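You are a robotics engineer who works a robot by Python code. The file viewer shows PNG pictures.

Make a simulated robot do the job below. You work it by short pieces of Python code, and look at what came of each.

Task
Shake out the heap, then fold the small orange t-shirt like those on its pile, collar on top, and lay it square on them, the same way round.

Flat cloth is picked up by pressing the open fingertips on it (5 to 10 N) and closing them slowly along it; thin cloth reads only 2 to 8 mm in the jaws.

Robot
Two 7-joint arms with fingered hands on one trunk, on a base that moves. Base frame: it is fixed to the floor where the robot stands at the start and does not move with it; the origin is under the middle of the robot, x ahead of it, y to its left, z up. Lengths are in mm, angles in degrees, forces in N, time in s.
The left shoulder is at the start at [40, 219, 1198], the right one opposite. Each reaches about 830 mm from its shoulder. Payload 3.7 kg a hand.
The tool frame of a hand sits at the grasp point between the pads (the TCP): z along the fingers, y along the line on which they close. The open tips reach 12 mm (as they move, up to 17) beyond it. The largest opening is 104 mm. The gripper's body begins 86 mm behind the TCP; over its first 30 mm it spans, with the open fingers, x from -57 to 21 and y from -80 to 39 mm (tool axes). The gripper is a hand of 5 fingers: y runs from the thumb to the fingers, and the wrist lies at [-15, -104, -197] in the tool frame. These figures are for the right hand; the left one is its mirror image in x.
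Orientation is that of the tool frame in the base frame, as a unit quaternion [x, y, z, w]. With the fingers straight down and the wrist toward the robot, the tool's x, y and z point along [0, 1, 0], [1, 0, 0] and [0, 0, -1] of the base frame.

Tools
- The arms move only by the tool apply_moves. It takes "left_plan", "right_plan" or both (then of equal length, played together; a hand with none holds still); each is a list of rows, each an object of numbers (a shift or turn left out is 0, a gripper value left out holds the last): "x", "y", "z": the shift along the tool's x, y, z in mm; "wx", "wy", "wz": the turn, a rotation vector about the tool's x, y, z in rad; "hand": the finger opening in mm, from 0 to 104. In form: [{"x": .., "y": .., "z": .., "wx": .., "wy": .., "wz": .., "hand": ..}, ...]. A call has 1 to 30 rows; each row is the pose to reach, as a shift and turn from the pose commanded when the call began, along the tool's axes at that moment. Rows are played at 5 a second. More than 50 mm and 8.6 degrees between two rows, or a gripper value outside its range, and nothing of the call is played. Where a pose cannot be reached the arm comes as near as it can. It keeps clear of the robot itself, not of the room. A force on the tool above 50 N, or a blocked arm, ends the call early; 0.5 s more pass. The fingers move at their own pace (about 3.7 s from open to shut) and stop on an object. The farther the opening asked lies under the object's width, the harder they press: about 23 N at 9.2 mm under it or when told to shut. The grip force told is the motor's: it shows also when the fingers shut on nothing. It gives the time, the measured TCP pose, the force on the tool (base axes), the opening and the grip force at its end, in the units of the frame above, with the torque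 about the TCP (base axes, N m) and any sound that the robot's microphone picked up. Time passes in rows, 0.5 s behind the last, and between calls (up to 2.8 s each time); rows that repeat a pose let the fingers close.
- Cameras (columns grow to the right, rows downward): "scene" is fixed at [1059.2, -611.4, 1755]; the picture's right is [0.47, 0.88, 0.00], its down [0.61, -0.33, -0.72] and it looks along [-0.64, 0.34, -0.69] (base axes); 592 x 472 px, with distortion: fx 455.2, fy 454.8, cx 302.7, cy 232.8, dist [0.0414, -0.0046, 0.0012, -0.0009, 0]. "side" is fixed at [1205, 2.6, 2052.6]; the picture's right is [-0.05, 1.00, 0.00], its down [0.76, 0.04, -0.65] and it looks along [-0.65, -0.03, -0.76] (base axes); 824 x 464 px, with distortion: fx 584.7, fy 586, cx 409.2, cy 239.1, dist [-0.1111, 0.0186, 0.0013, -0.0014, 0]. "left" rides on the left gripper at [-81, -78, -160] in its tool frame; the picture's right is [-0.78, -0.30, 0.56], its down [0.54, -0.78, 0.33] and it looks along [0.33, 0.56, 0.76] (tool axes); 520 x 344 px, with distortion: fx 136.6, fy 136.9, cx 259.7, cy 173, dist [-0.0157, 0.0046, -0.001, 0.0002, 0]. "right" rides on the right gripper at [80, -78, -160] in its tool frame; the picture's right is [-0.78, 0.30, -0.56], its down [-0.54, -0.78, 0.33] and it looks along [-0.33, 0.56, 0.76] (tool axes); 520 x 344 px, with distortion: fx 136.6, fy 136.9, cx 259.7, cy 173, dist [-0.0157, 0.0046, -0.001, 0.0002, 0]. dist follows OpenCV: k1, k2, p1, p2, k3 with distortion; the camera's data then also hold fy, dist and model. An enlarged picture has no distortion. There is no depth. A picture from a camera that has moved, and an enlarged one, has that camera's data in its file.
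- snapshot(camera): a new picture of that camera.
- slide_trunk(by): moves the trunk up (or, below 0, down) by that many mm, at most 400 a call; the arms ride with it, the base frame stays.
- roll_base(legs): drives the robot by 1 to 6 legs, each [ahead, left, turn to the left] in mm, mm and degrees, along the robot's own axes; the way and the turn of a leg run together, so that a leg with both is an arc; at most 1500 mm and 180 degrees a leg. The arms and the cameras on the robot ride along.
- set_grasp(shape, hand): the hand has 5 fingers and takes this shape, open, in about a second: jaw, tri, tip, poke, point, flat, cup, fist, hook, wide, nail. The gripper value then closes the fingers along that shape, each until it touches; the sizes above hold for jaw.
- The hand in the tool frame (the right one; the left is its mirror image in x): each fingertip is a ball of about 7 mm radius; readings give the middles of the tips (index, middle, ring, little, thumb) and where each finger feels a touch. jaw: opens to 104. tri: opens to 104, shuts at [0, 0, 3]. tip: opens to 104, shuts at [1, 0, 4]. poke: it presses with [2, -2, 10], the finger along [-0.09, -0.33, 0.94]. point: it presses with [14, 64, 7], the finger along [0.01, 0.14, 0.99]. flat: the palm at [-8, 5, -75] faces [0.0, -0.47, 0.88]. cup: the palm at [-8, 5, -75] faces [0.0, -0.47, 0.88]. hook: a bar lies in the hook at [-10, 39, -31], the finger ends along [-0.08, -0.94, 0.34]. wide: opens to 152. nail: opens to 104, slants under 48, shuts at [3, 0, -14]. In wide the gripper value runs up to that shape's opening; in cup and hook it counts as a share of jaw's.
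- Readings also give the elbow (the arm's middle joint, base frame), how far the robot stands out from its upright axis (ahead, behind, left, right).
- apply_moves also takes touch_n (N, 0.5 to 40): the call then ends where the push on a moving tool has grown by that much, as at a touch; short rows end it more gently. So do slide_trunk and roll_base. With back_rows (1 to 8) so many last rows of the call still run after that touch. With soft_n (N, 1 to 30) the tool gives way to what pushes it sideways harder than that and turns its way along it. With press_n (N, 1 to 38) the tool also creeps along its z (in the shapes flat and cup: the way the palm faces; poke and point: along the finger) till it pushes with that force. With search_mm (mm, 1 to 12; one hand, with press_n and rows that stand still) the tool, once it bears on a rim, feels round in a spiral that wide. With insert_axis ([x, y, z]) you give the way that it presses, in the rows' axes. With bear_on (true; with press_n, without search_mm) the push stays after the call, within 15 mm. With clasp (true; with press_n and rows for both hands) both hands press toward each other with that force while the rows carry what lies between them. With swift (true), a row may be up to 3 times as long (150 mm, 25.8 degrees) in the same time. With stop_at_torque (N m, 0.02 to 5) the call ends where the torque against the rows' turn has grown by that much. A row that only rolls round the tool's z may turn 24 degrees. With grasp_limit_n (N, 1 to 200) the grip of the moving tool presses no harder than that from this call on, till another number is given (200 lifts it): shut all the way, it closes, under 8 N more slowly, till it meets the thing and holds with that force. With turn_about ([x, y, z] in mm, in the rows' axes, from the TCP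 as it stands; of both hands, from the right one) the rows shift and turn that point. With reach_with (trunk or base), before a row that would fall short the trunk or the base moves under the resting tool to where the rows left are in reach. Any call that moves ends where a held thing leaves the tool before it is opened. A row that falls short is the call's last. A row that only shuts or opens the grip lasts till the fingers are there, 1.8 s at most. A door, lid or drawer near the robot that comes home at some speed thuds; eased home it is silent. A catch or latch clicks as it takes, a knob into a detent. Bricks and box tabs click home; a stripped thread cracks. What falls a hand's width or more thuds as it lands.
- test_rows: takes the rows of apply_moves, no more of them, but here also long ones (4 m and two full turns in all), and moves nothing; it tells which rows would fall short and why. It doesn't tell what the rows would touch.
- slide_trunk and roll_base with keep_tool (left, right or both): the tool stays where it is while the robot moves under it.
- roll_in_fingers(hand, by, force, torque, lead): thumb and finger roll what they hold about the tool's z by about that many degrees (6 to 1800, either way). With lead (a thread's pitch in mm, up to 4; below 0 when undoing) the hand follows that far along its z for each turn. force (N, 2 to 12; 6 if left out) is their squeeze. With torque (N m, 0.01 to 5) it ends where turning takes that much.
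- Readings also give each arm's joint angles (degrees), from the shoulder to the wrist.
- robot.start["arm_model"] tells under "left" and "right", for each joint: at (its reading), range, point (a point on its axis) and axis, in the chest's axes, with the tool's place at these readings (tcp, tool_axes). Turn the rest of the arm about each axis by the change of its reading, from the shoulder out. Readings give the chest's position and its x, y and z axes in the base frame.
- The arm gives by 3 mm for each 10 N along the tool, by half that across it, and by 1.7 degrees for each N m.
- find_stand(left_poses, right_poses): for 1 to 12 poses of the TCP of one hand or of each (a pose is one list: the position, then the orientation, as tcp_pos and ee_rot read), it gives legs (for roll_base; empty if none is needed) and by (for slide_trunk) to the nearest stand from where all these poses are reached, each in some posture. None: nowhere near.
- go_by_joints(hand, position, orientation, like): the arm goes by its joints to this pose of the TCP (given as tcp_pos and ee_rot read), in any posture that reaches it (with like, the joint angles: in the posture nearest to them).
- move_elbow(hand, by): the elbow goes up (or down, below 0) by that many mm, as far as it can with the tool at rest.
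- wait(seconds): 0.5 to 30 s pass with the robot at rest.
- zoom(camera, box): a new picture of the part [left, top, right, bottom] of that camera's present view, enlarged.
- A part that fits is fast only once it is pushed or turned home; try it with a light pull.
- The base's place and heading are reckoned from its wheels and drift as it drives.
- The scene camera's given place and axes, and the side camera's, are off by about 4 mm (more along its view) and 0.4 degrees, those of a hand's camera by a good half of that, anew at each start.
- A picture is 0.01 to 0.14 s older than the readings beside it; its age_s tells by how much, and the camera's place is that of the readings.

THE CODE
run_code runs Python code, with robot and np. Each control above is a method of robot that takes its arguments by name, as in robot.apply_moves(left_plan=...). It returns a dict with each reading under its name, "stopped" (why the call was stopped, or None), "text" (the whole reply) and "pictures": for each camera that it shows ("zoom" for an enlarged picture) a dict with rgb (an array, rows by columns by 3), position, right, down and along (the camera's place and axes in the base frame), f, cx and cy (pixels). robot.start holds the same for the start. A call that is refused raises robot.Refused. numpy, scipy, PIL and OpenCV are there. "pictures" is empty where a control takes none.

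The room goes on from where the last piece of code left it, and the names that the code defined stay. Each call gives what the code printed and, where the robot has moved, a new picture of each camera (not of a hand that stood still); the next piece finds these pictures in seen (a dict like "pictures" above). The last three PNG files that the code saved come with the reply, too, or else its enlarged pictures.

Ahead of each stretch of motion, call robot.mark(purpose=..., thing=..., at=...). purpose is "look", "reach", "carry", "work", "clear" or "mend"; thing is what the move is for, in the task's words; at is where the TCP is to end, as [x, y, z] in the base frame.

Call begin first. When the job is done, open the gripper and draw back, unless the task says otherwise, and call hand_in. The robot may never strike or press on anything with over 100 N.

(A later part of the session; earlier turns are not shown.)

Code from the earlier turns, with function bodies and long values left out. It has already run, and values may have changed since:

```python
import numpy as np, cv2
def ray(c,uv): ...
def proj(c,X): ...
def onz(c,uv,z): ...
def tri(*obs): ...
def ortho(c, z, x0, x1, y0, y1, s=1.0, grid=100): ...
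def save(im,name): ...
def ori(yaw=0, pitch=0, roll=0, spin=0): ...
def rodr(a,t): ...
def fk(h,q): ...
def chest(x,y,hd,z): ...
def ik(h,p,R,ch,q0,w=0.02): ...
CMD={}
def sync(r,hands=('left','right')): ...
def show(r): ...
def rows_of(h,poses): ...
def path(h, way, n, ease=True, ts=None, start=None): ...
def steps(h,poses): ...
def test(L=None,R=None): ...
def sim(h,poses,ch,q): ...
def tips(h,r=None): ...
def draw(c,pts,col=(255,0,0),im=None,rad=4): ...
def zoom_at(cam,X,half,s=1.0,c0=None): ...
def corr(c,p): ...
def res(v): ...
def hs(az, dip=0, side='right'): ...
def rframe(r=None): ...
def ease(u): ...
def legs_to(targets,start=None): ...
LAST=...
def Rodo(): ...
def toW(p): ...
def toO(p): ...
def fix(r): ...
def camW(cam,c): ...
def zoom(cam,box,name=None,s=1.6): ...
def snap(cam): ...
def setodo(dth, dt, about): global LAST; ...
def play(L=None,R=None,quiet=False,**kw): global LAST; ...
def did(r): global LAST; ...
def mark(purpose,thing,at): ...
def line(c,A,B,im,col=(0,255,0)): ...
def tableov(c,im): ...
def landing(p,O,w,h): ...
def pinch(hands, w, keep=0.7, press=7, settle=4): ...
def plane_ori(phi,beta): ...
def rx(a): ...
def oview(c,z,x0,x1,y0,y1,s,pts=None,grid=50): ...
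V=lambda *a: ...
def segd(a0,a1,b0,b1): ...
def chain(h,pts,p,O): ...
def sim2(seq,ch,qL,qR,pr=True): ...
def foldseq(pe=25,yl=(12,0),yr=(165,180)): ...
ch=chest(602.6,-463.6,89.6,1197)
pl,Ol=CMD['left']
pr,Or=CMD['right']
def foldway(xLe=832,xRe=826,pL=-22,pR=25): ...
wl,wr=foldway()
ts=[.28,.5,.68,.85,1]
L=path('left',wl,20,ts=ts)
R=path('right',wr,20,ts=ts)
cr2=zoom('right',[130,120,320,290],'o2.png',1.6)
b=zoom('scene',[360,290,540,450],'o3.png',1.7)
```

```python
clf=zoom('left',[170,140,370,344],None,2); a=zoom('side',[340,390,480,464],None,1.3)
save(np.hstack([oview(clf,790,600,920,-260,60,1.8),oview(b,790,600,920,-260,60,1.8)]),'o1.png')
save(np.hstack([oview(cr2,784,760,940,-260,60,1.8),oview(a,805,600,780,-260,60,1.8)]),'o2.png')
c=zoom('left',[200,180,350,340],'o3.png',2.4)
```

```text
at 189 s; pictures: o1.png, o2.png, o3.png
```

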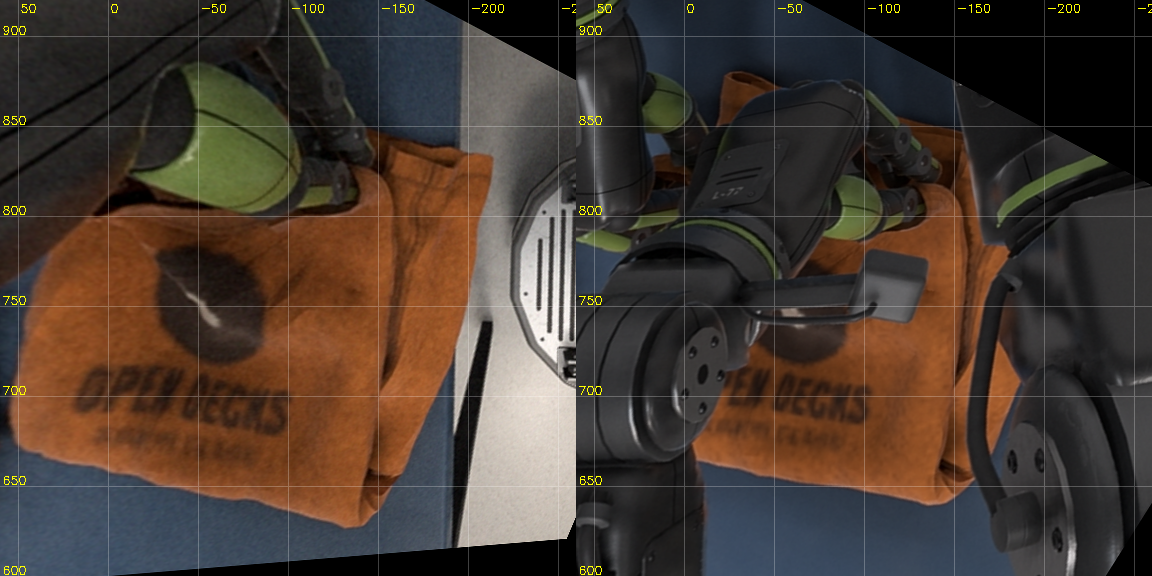

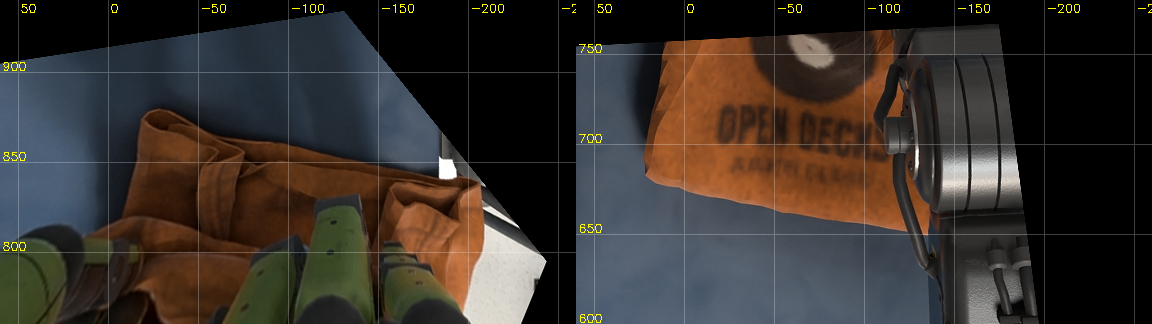

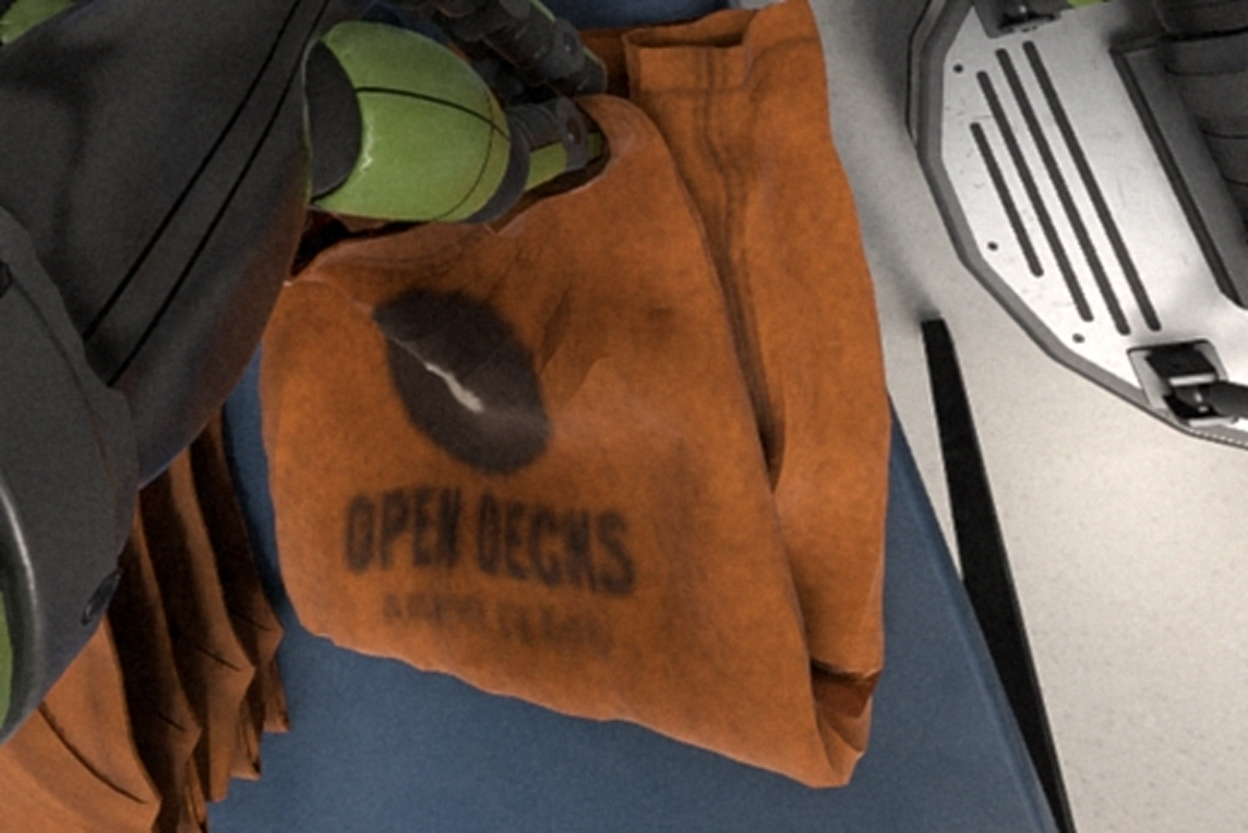

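```python
sync(LAST)
pl,Ol=CMD['left']; pr,Or=CMD['right']
L=path('left',[(pl+V(-16,-10,26),Ol,0),(pl+V(-14,-23,22),Ol,0),(pl+V(-2,-25,-5),Ol,0)],9)
R=path('right',[(pr+V(-15,-7,26),Or,0),(pr+V(-12,-16,22),Or,0),(pr+V(3,-17,-5),Or,0)],9)
test(L=L,R=R)
_=sim2([(L[i][0],L[i][1],R[i][0],R[i][1]) for i in (2,5,8)],ch,np.array(LAST['left_joint angles']),np.array(LAST['right_joint angles']))
```

```text
steps L (np.float64(11.9), 0)
steps R (np.float64(10.3), 0)
every row is in reach
left fingertips at the last pose, as now bent (base frame): [[854.0, -199.0, 820.0], [852.0, -183.0, 819.0], [847.0, -166.0, 825.0], [851.0, -149.0, 835.0], [841.0, -194.0, 824.0]]
right fingertips at the last pose, as now bent (base frame): [[847.0, -78.0, 822.0], [849.0, -60.0, 821.0], [853.0, -44.0, 823.0], [858.0, -30.0, 835.0], [858.0, -73.0, 817.0]]
[ 818 -152  853] [ 67 -17 -91  74  64 -75  12] 0 el [ 497 -152 1082] | [ 46  59 -66  84 136 -60 -94] 0 el [1084 -294 1078] d 111 (np.int64(3), np.int64(3)) arm 111
[ 820 -171  847] [ 66 -17 -92  76  62 -75  15] 0 el [ 500 -155 1077] | [ 44  60 -66  86 137 -59 -96] 0 el [1089 -304 1078] d 115 (np.int64(2), np.int64(4)) arm 117
[ 830 -172  824] [ 64 -20 -94  72  61 -72  14] 0 el [ 510 -164 1068] | [  42   59  -66   81  138  -61 -100] 0 el [1085 -304 1070] d 117 (np.int64(2), np.int64(4)) arm 118
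at 189 s; pictures: scene, side
```

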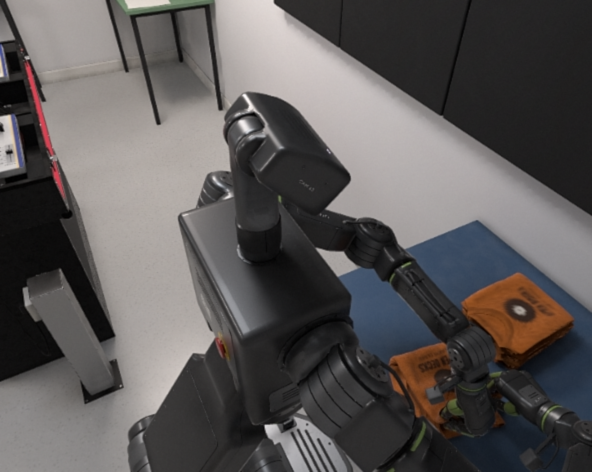

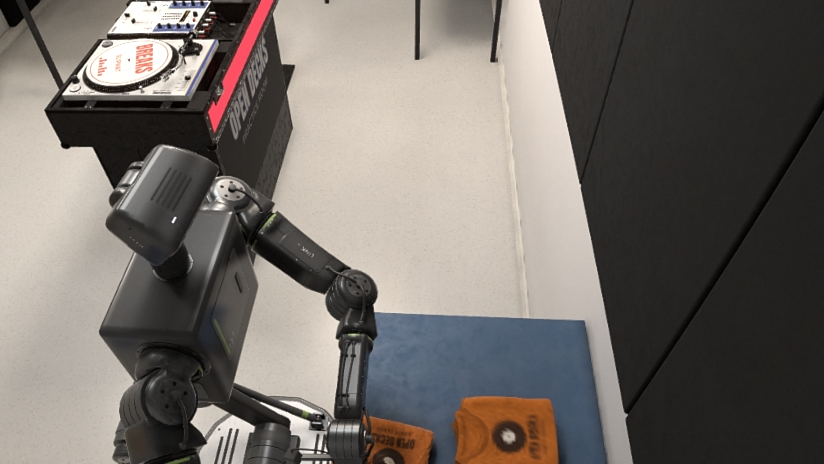

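```python
mark('work','small orange t-shirt (centre collar half on hem half)',L[-1][0])
r=play(L=L,R=R)
clf=zoom('left',[170,140,370,344],None,2); a=zoom('side',[340,390,480,464],None,1.3); b=zoom('scene',[360,290,540,450],'o3.png',1.7)
cr2=zoom('right',[130,120,320,290],None,1.6)
save(np.vstack([np.hstack([oview(clf,790,600,900,-260,60,1.7),oview(b,790,600,900,-260,60,1.7)]),np.hstack([oview(cr2,784,760,940,-260,60,1.7),oview(a,805,600,780,-260,60,1.7)])]),'o1.png')
c=zoom('left',[200,180,350,340],'o2.png',2.2)
```

```text
t 191.1 stopped None base [602.6, -463.6, 89.6] chest z 1198.0 out [480.0, 320.0, 280.0, 560.0]
  left [829.5, -171.7, 824.4] F [-0.2, -0.6, 0.2] w 0.0 g 22.5 q [62.2, -19.6, -92.4, 73.1, 59.1, -74.6, 14.6] elb [508.0, -160.0, 1061.0]
  right [829.2, -51.8, 823.9] F [-0.6, 0.2, 0.3] w 0.0 g 23.2 q [41.8, 60.7, -66.6, 83.9, 138.3, -59.2, -100.0] elb [1088.0, -303.0, 1076.0]
   ["left joints allow a turn about the tool's z of: [20.0, -20.0]", "right joints allow a turn about the tool's z of: [50.0, -110.0]"]
at 191 s; pictures: scene, right, left, side, o3.png, o1.png, o2.png
```

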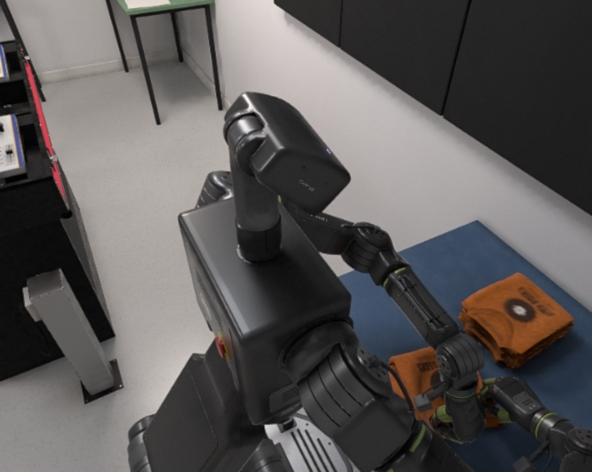

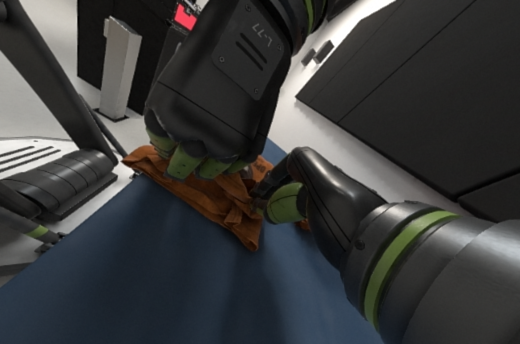

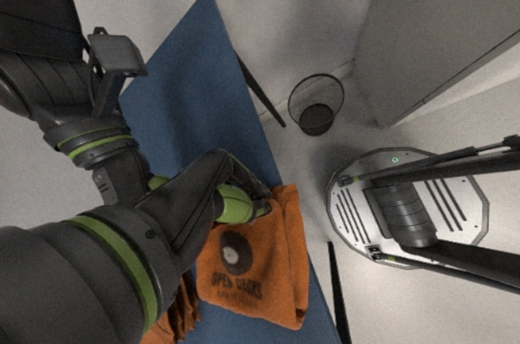

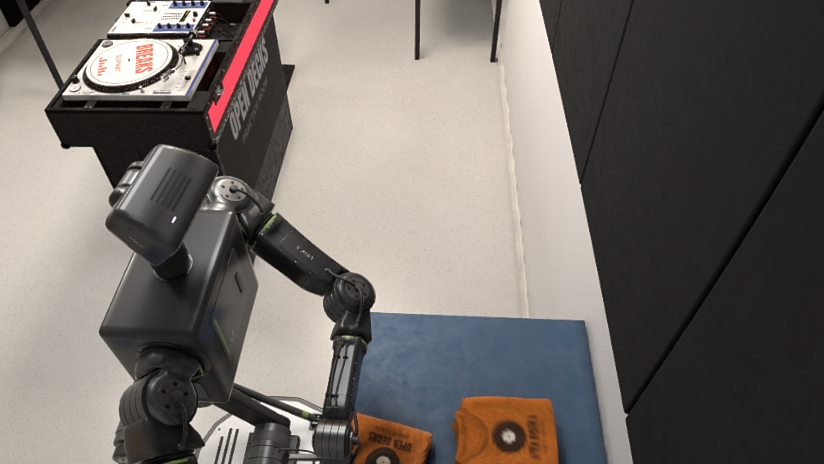

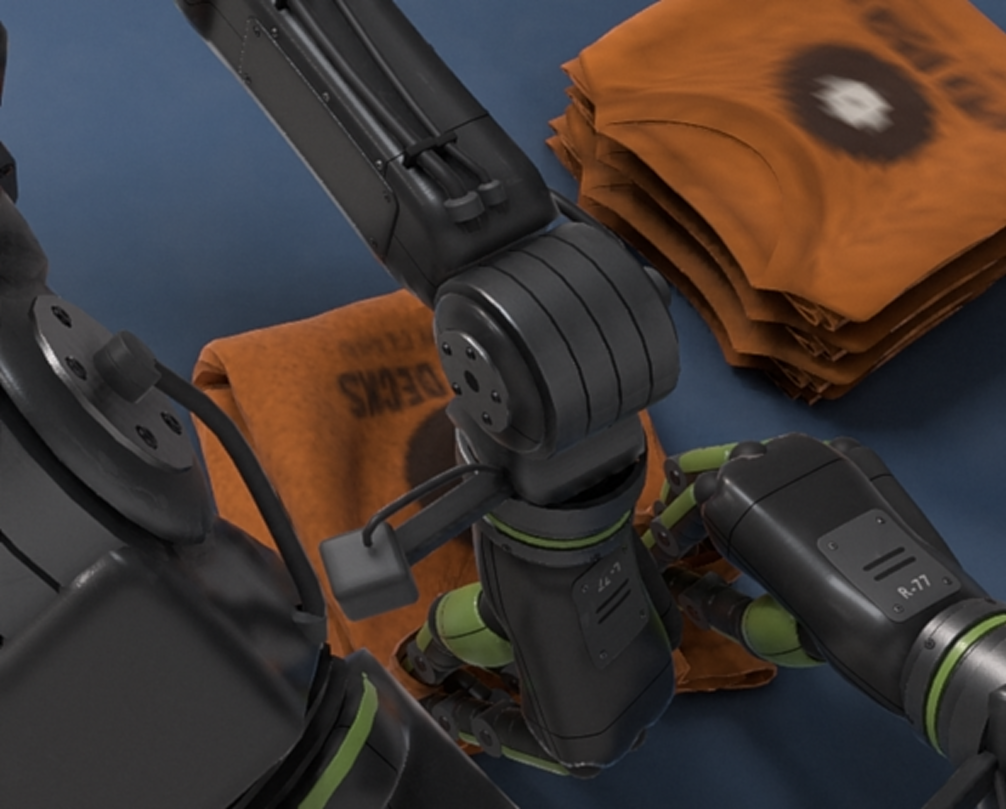

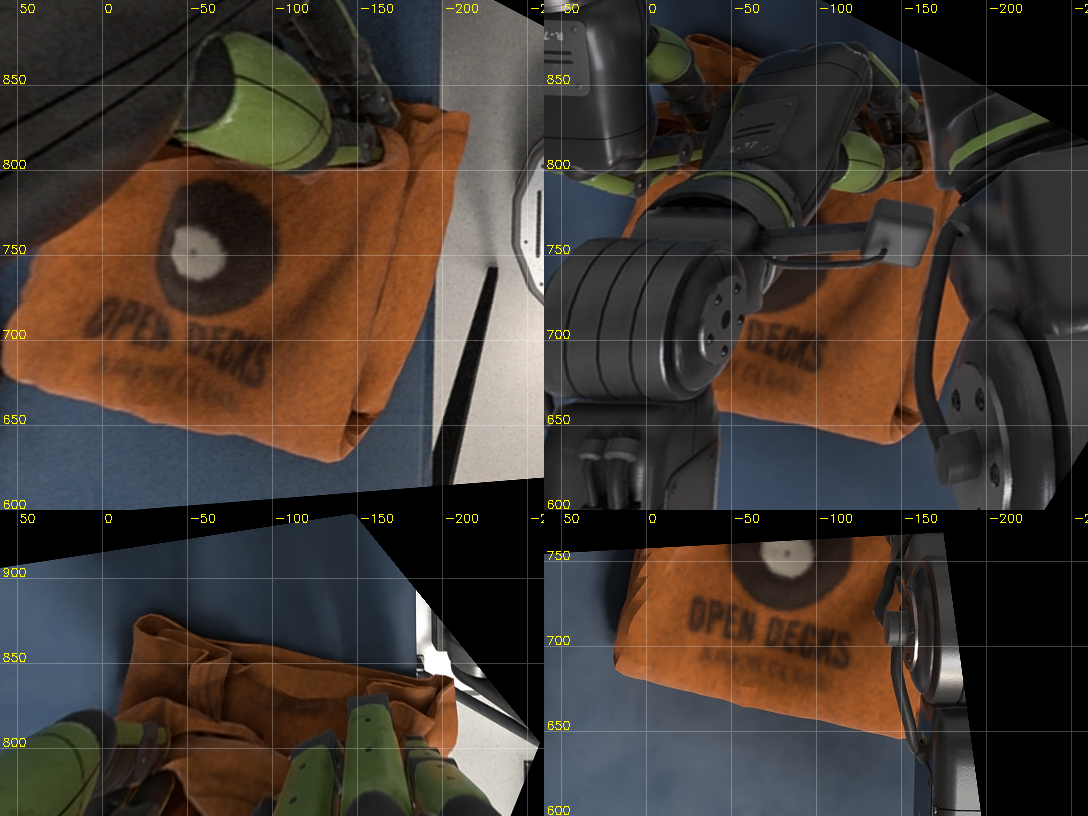

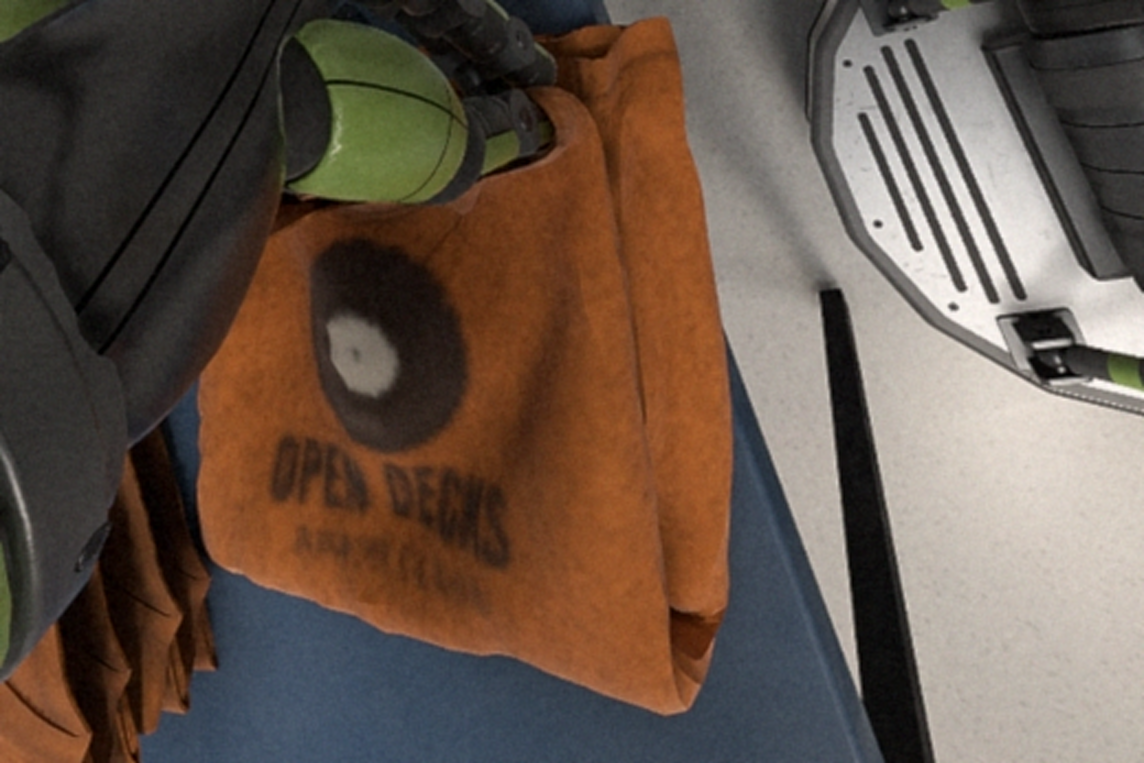

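```python
c=zoom('right',[180,130,290,240],'o1.png',2.4)
c=zoom('left',[200,190,290,250],'o2.png',2)
c=zoom('scene',[425,380,515,450],'o3.png',1.8)
```

```text
at 191 s; pictures: o1.png, o2.png, o3.png
```

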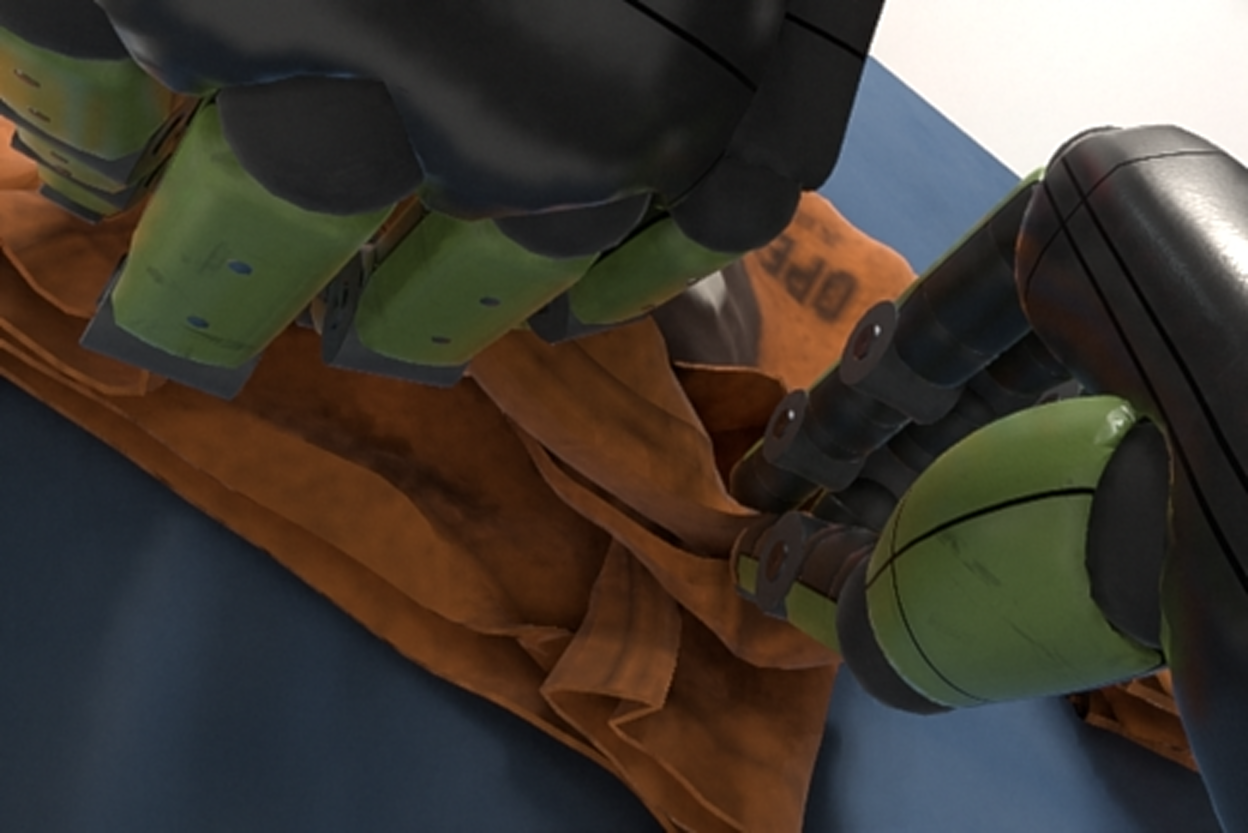

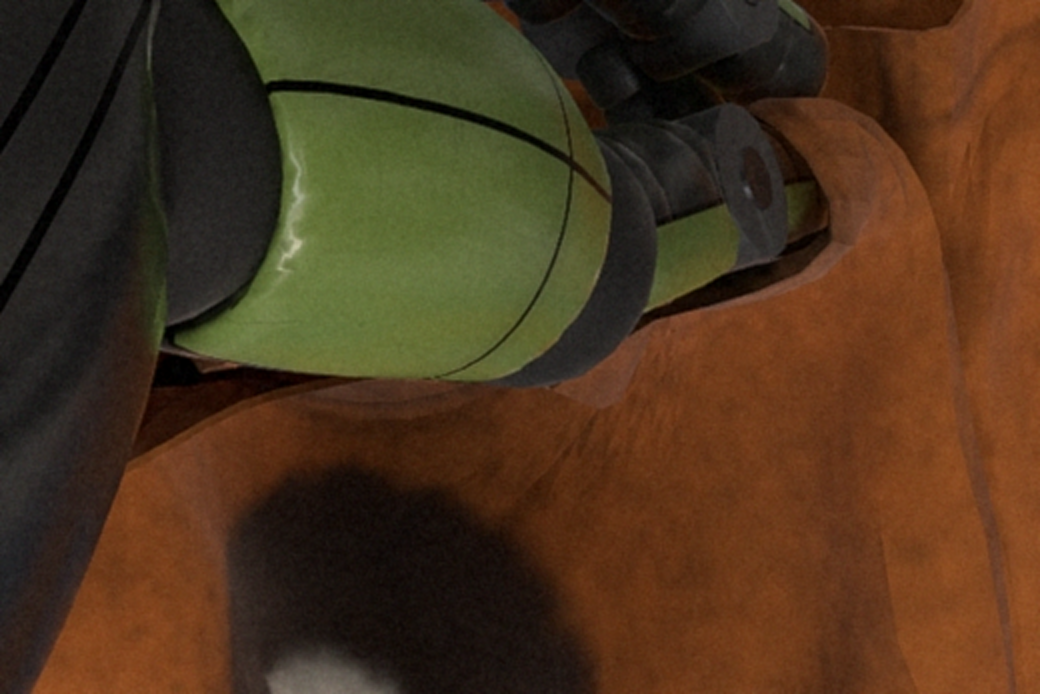

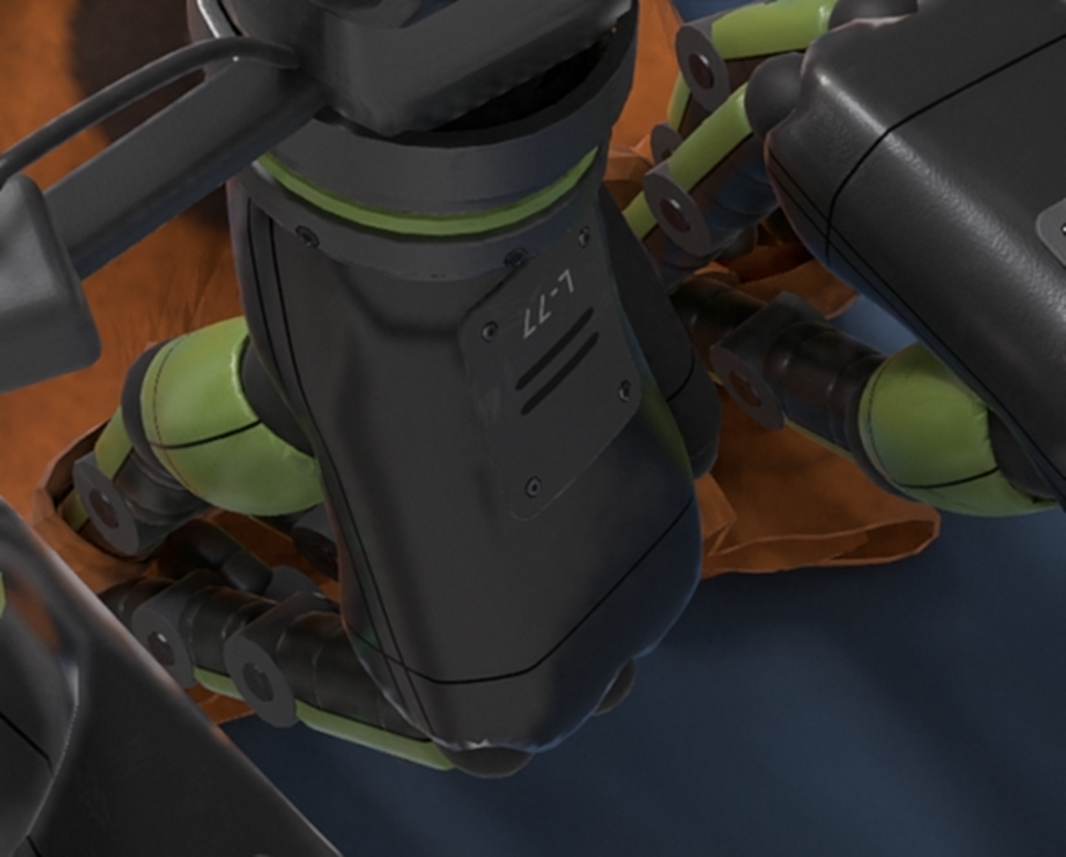

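```python
sync(LAST)
pl,Ol=CMD['left']; pr,Or=CMD['right']
mark('clear','small orange t-shirt (let go of shoulders)',[885,-172,885])
dx=[1,4,8,13,21,31,42,51,57,60,61]; dz=[0,0,1,1,2,4,9,19,33,48,58]; g=[8,14,18,20,20,20,20,20,20,20,20]
tt=[0,0,0,0.05,0.15,0.3,0.48,0.66,0.82,0.94,1]
L=[(pl+V(dx[i],-0.15*dx[i],dz[i]),ori(10,-22+26*tt[i]),g[i]) for i in range(11)]
R=[(pr+V(dx[i],-0.1*dx[i],dz[i]),ori(178-6*tt[i],25-17*tt[i]),g[i]) for i in range(11)]
print(robot.test_rows(left_plan=rows_of('left',L),right_plan=rows_of('right',R))['text'][:200],steps('left',L),steps('right',R))
r=play(L=L,R=R)
clf=zoom('left',[170,140,370,320],'o1.png',2); b=zoom('scene',[360,290,540,450],'o3.png',1.7)
cr2=zoom('right',[130,120,320,290],'o2.png',1.6)
```

```text
every row is in reach
left fingertips at the last pose, as now bent (base frame): [[916.0, -209.0, 879.0], [915.0, -193.0, 879.0], [908.0, -176.0, 883.0], [906.0, -160.0, 895.0], [902.0, -204.0, 878.0 (np.float64(15.3), np.float64(4.7)) (np.float64(15.3), np.float64(3.2))
t 193.8 stopped None base [602.6, -463.6, 89.6] chest z 1197.6 out [470.0, 320.0, 280.0, 590.0]
  left [890.8, -181.3, 882.9] F [-0.1, -0.5, -0.3] w 20.2 g 0.0 q [59.2, -13.8, -87.9, 88.1, 44.5, -59.2, 22.8] elb [478.0, -158.0, 1044.0]
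  right [890.2, -57.8, 881.2] F [-0.1, 0.3, -0.1] w 20.5 g 0.0 q [51.3, 72.5, -67.3, 97.7, 121.8, -58.6, -76.2] elb [1117.0, -331.0, 1134.0]
   ["left joints allow a turn about the tool's z of: [50.0, -30.0]", "right joints allow a turn about the tool's z of: [40.0, -130.0]"]
at 194 s; pictures: scene, right, left, side, o1.png, o3.png, o2.png
```

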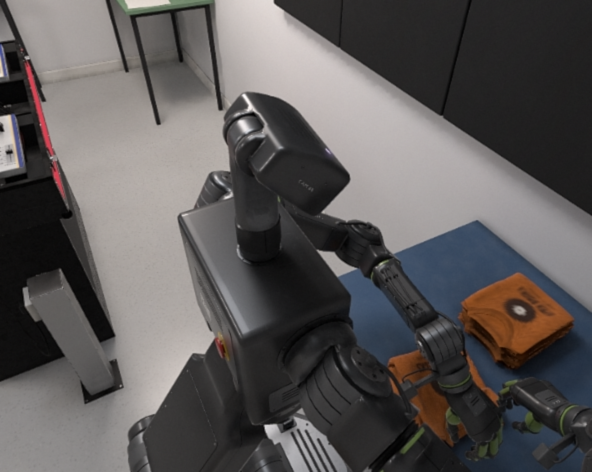

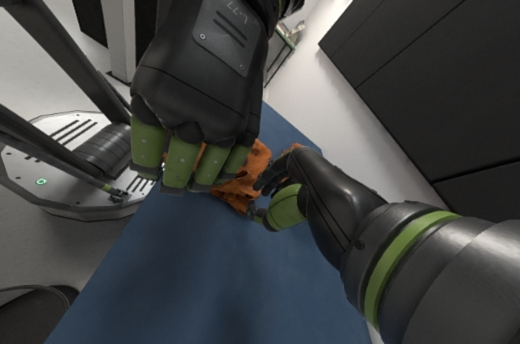

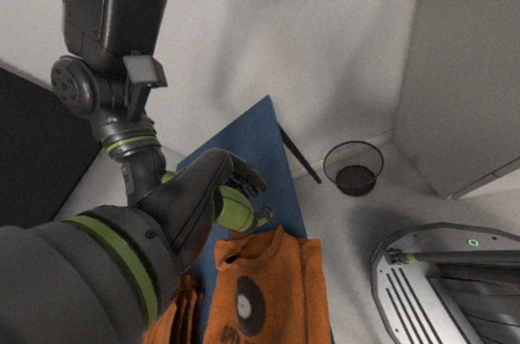

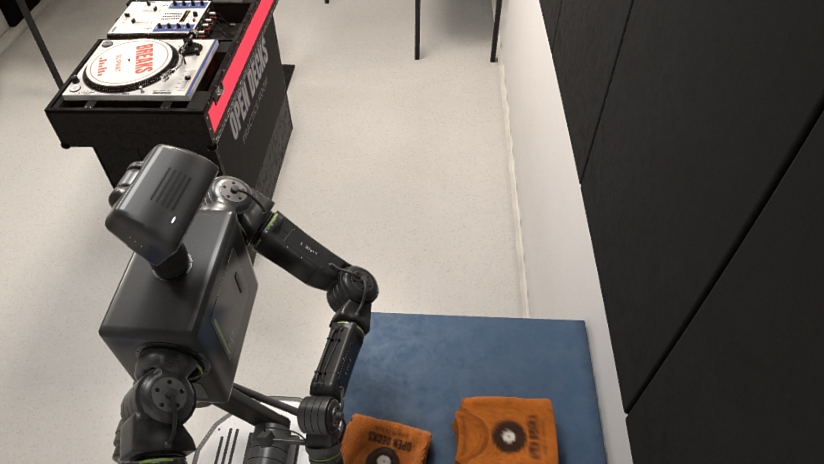

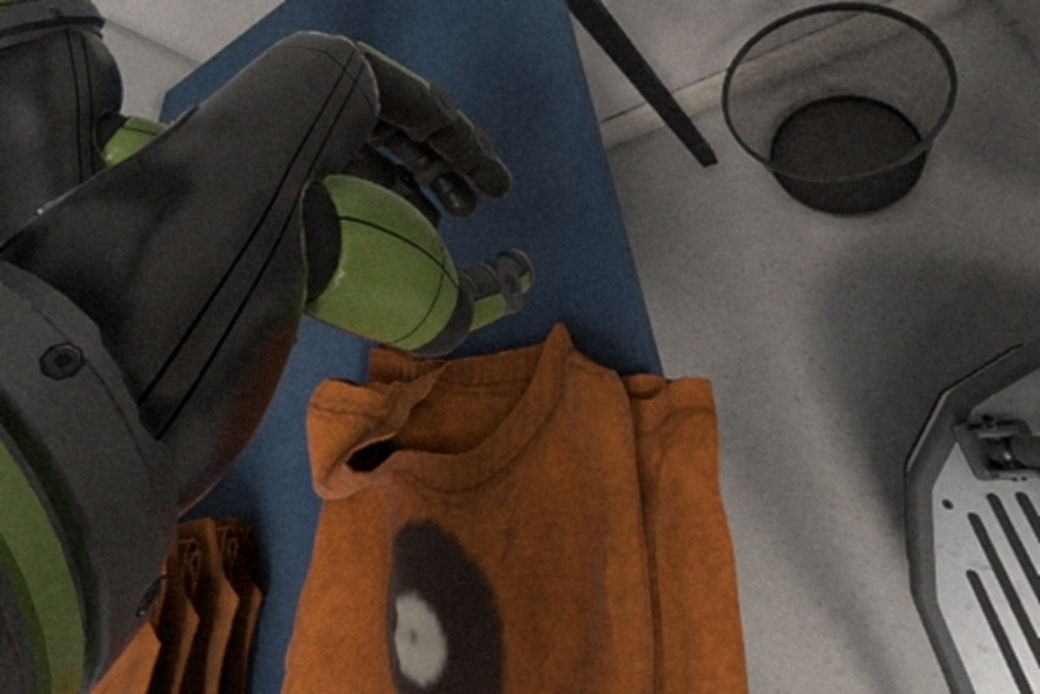

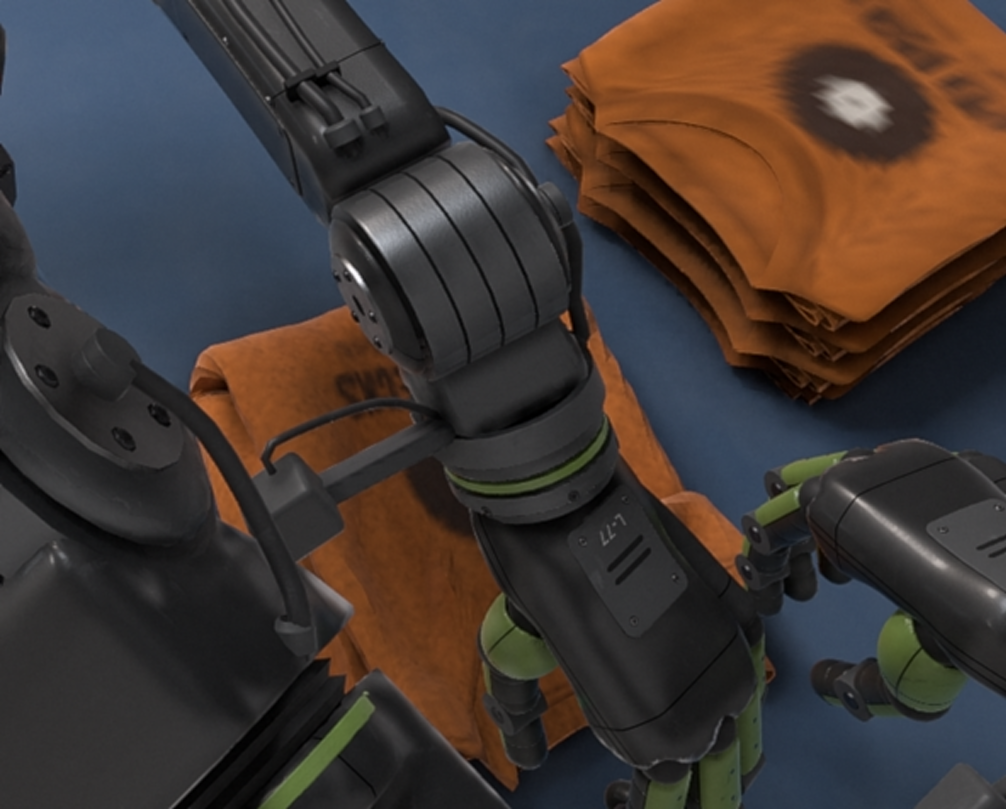

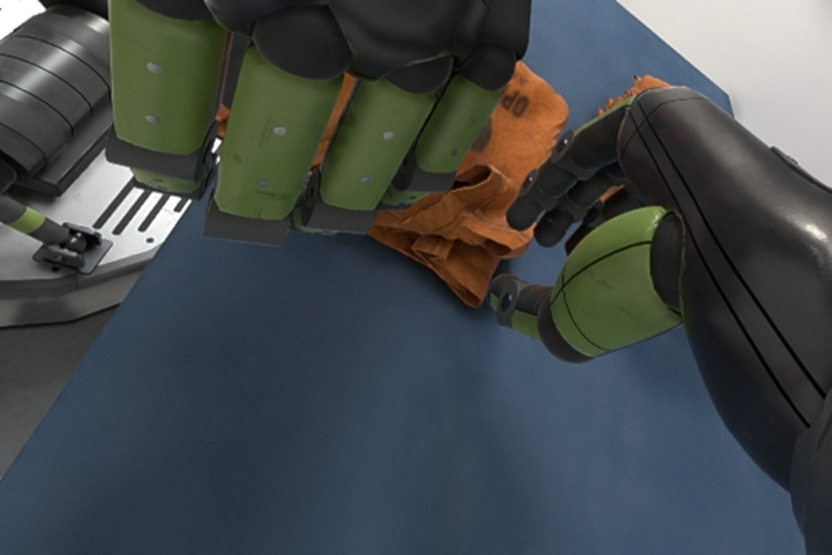

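```python
c1=zoom('left',[195,205,315,300],'o1.png',2.2)
c2=zoom('right',[200,130,280,225],'o2.png',2.6)
clf=zoom('left',[170,190,370,344],None,2); a=zoom('side',[330,390,480,464],None,1.3)
save(np.hstack([oview(clf,805,620,900,-240,50,1.9),oview(a,805,620,900,-240,50,1.9)]),'o3.png')
```

```text
at 194 s; pictures: o1.png, o2.png, o3.png
```

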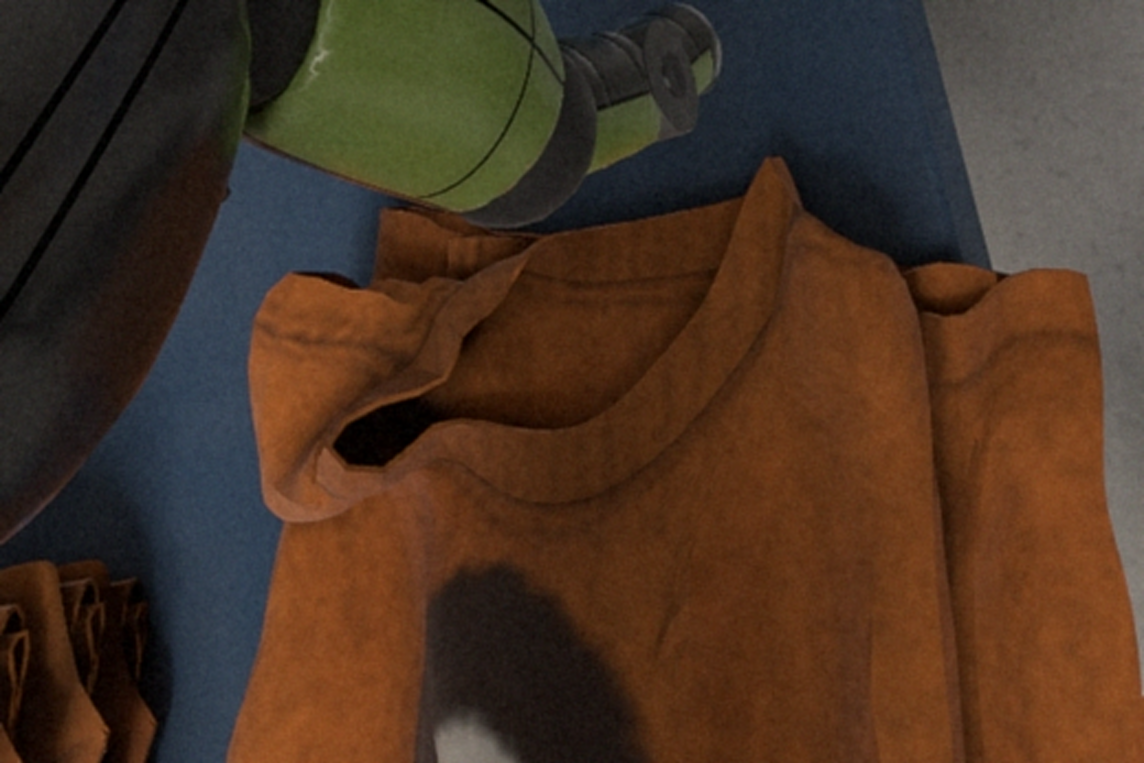

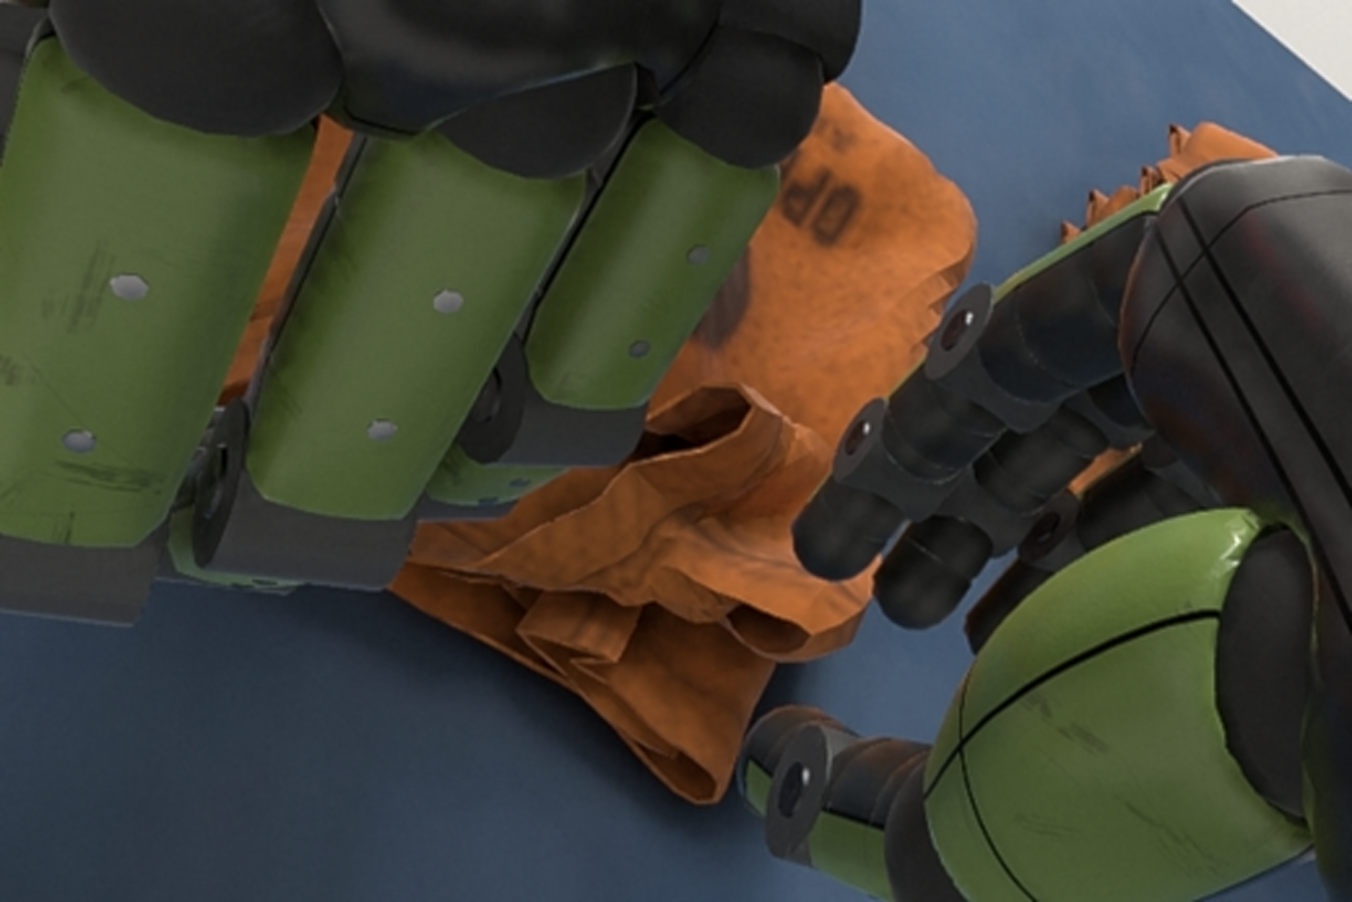

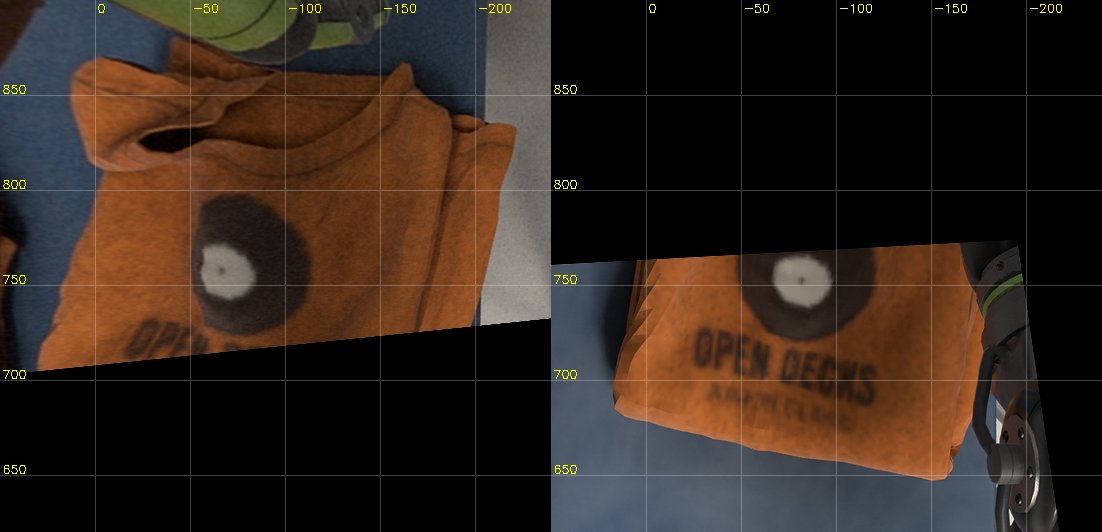

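```python
def px(c,x,y,z): return proj(c,np.array([[x,y,z]],float))[0]
print('circle',tri((clf,px(clf,757.5,-66,805)),(a,px(a,752.5,-81.5,805))))
print('O of OPEN',tri((c2,(835,222)),(a,px(a,717,-29,805))))
for nm,u1,u2 in [('lip top',(325,450),(742,385)),('inner',(335,447),(755,402)),('far sh corner',(292,275),(760,655)),('far sh corner b',(292,275),(810,635)),('hem far corner',(382,210),(712,800)),('bulge',(280,518),(835,455)),('collar join',(535,240),(480,568))]:
    print(nm,tri((c1,u1),(c2,u2)))
# epipolar help
im=c2['rgb'].copy()
for col,u in [((0,255,0),(335,450)),((255,255,0),(440,383)),((0,255,255),(535,240)),((255,0,255),(292,275)),((255,255,255),(280,518))]:
    for z in range(790,870,10):
        p=onz(c1,u,z); q=proj(c2,np.array([p]))[0]
        cv2.circle(im,(int(q[0]),int(q[1])),4,col,-1); cv2.putText(im,str(z),(int(q[0])+4,int(q[1])),0,0.4,col,1)
save(im,'o1.png')
```

```text
circle (array([760.1, -80.5, 821.6]), [[-1.2, 6.5], [-0.8, 5.6]])
O of OPEN (array([716. , -28.2, 800.8]), [[-1.6, -3.4], [2.8, 2.3]])
lip top (array([823.5, -65.6, 845.6]), [[1.9, -1.2], [2.0, -0.7]])
inner (array([823.3, -61.3, 840.7]), [[-4.9, 3.4], [-5.4, 2.2]])
far sh corner (array([864.8, -39.7, 830.3]), [[14.7, -10.1], [19.5, -8.9]])
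far sh corner b (array([862.4, -36. , 833. ]), [[-3.9, 2.5], [-5.1, 2.2]])
hem far corner (array([882.9, -28.8, 793. ]), [[-0.1, 0.2], [-0.3, 0.2]])
bulge (array([812.3, -30.6, 826.7]), [[4.2, -2.8], [4.3, -1.7]])
collar join (array([861.5, -93.8, 805.7]), [[-3.2, 2.8], [-5.3, 2.0]])
at 194 s; pictures: o1.png
```

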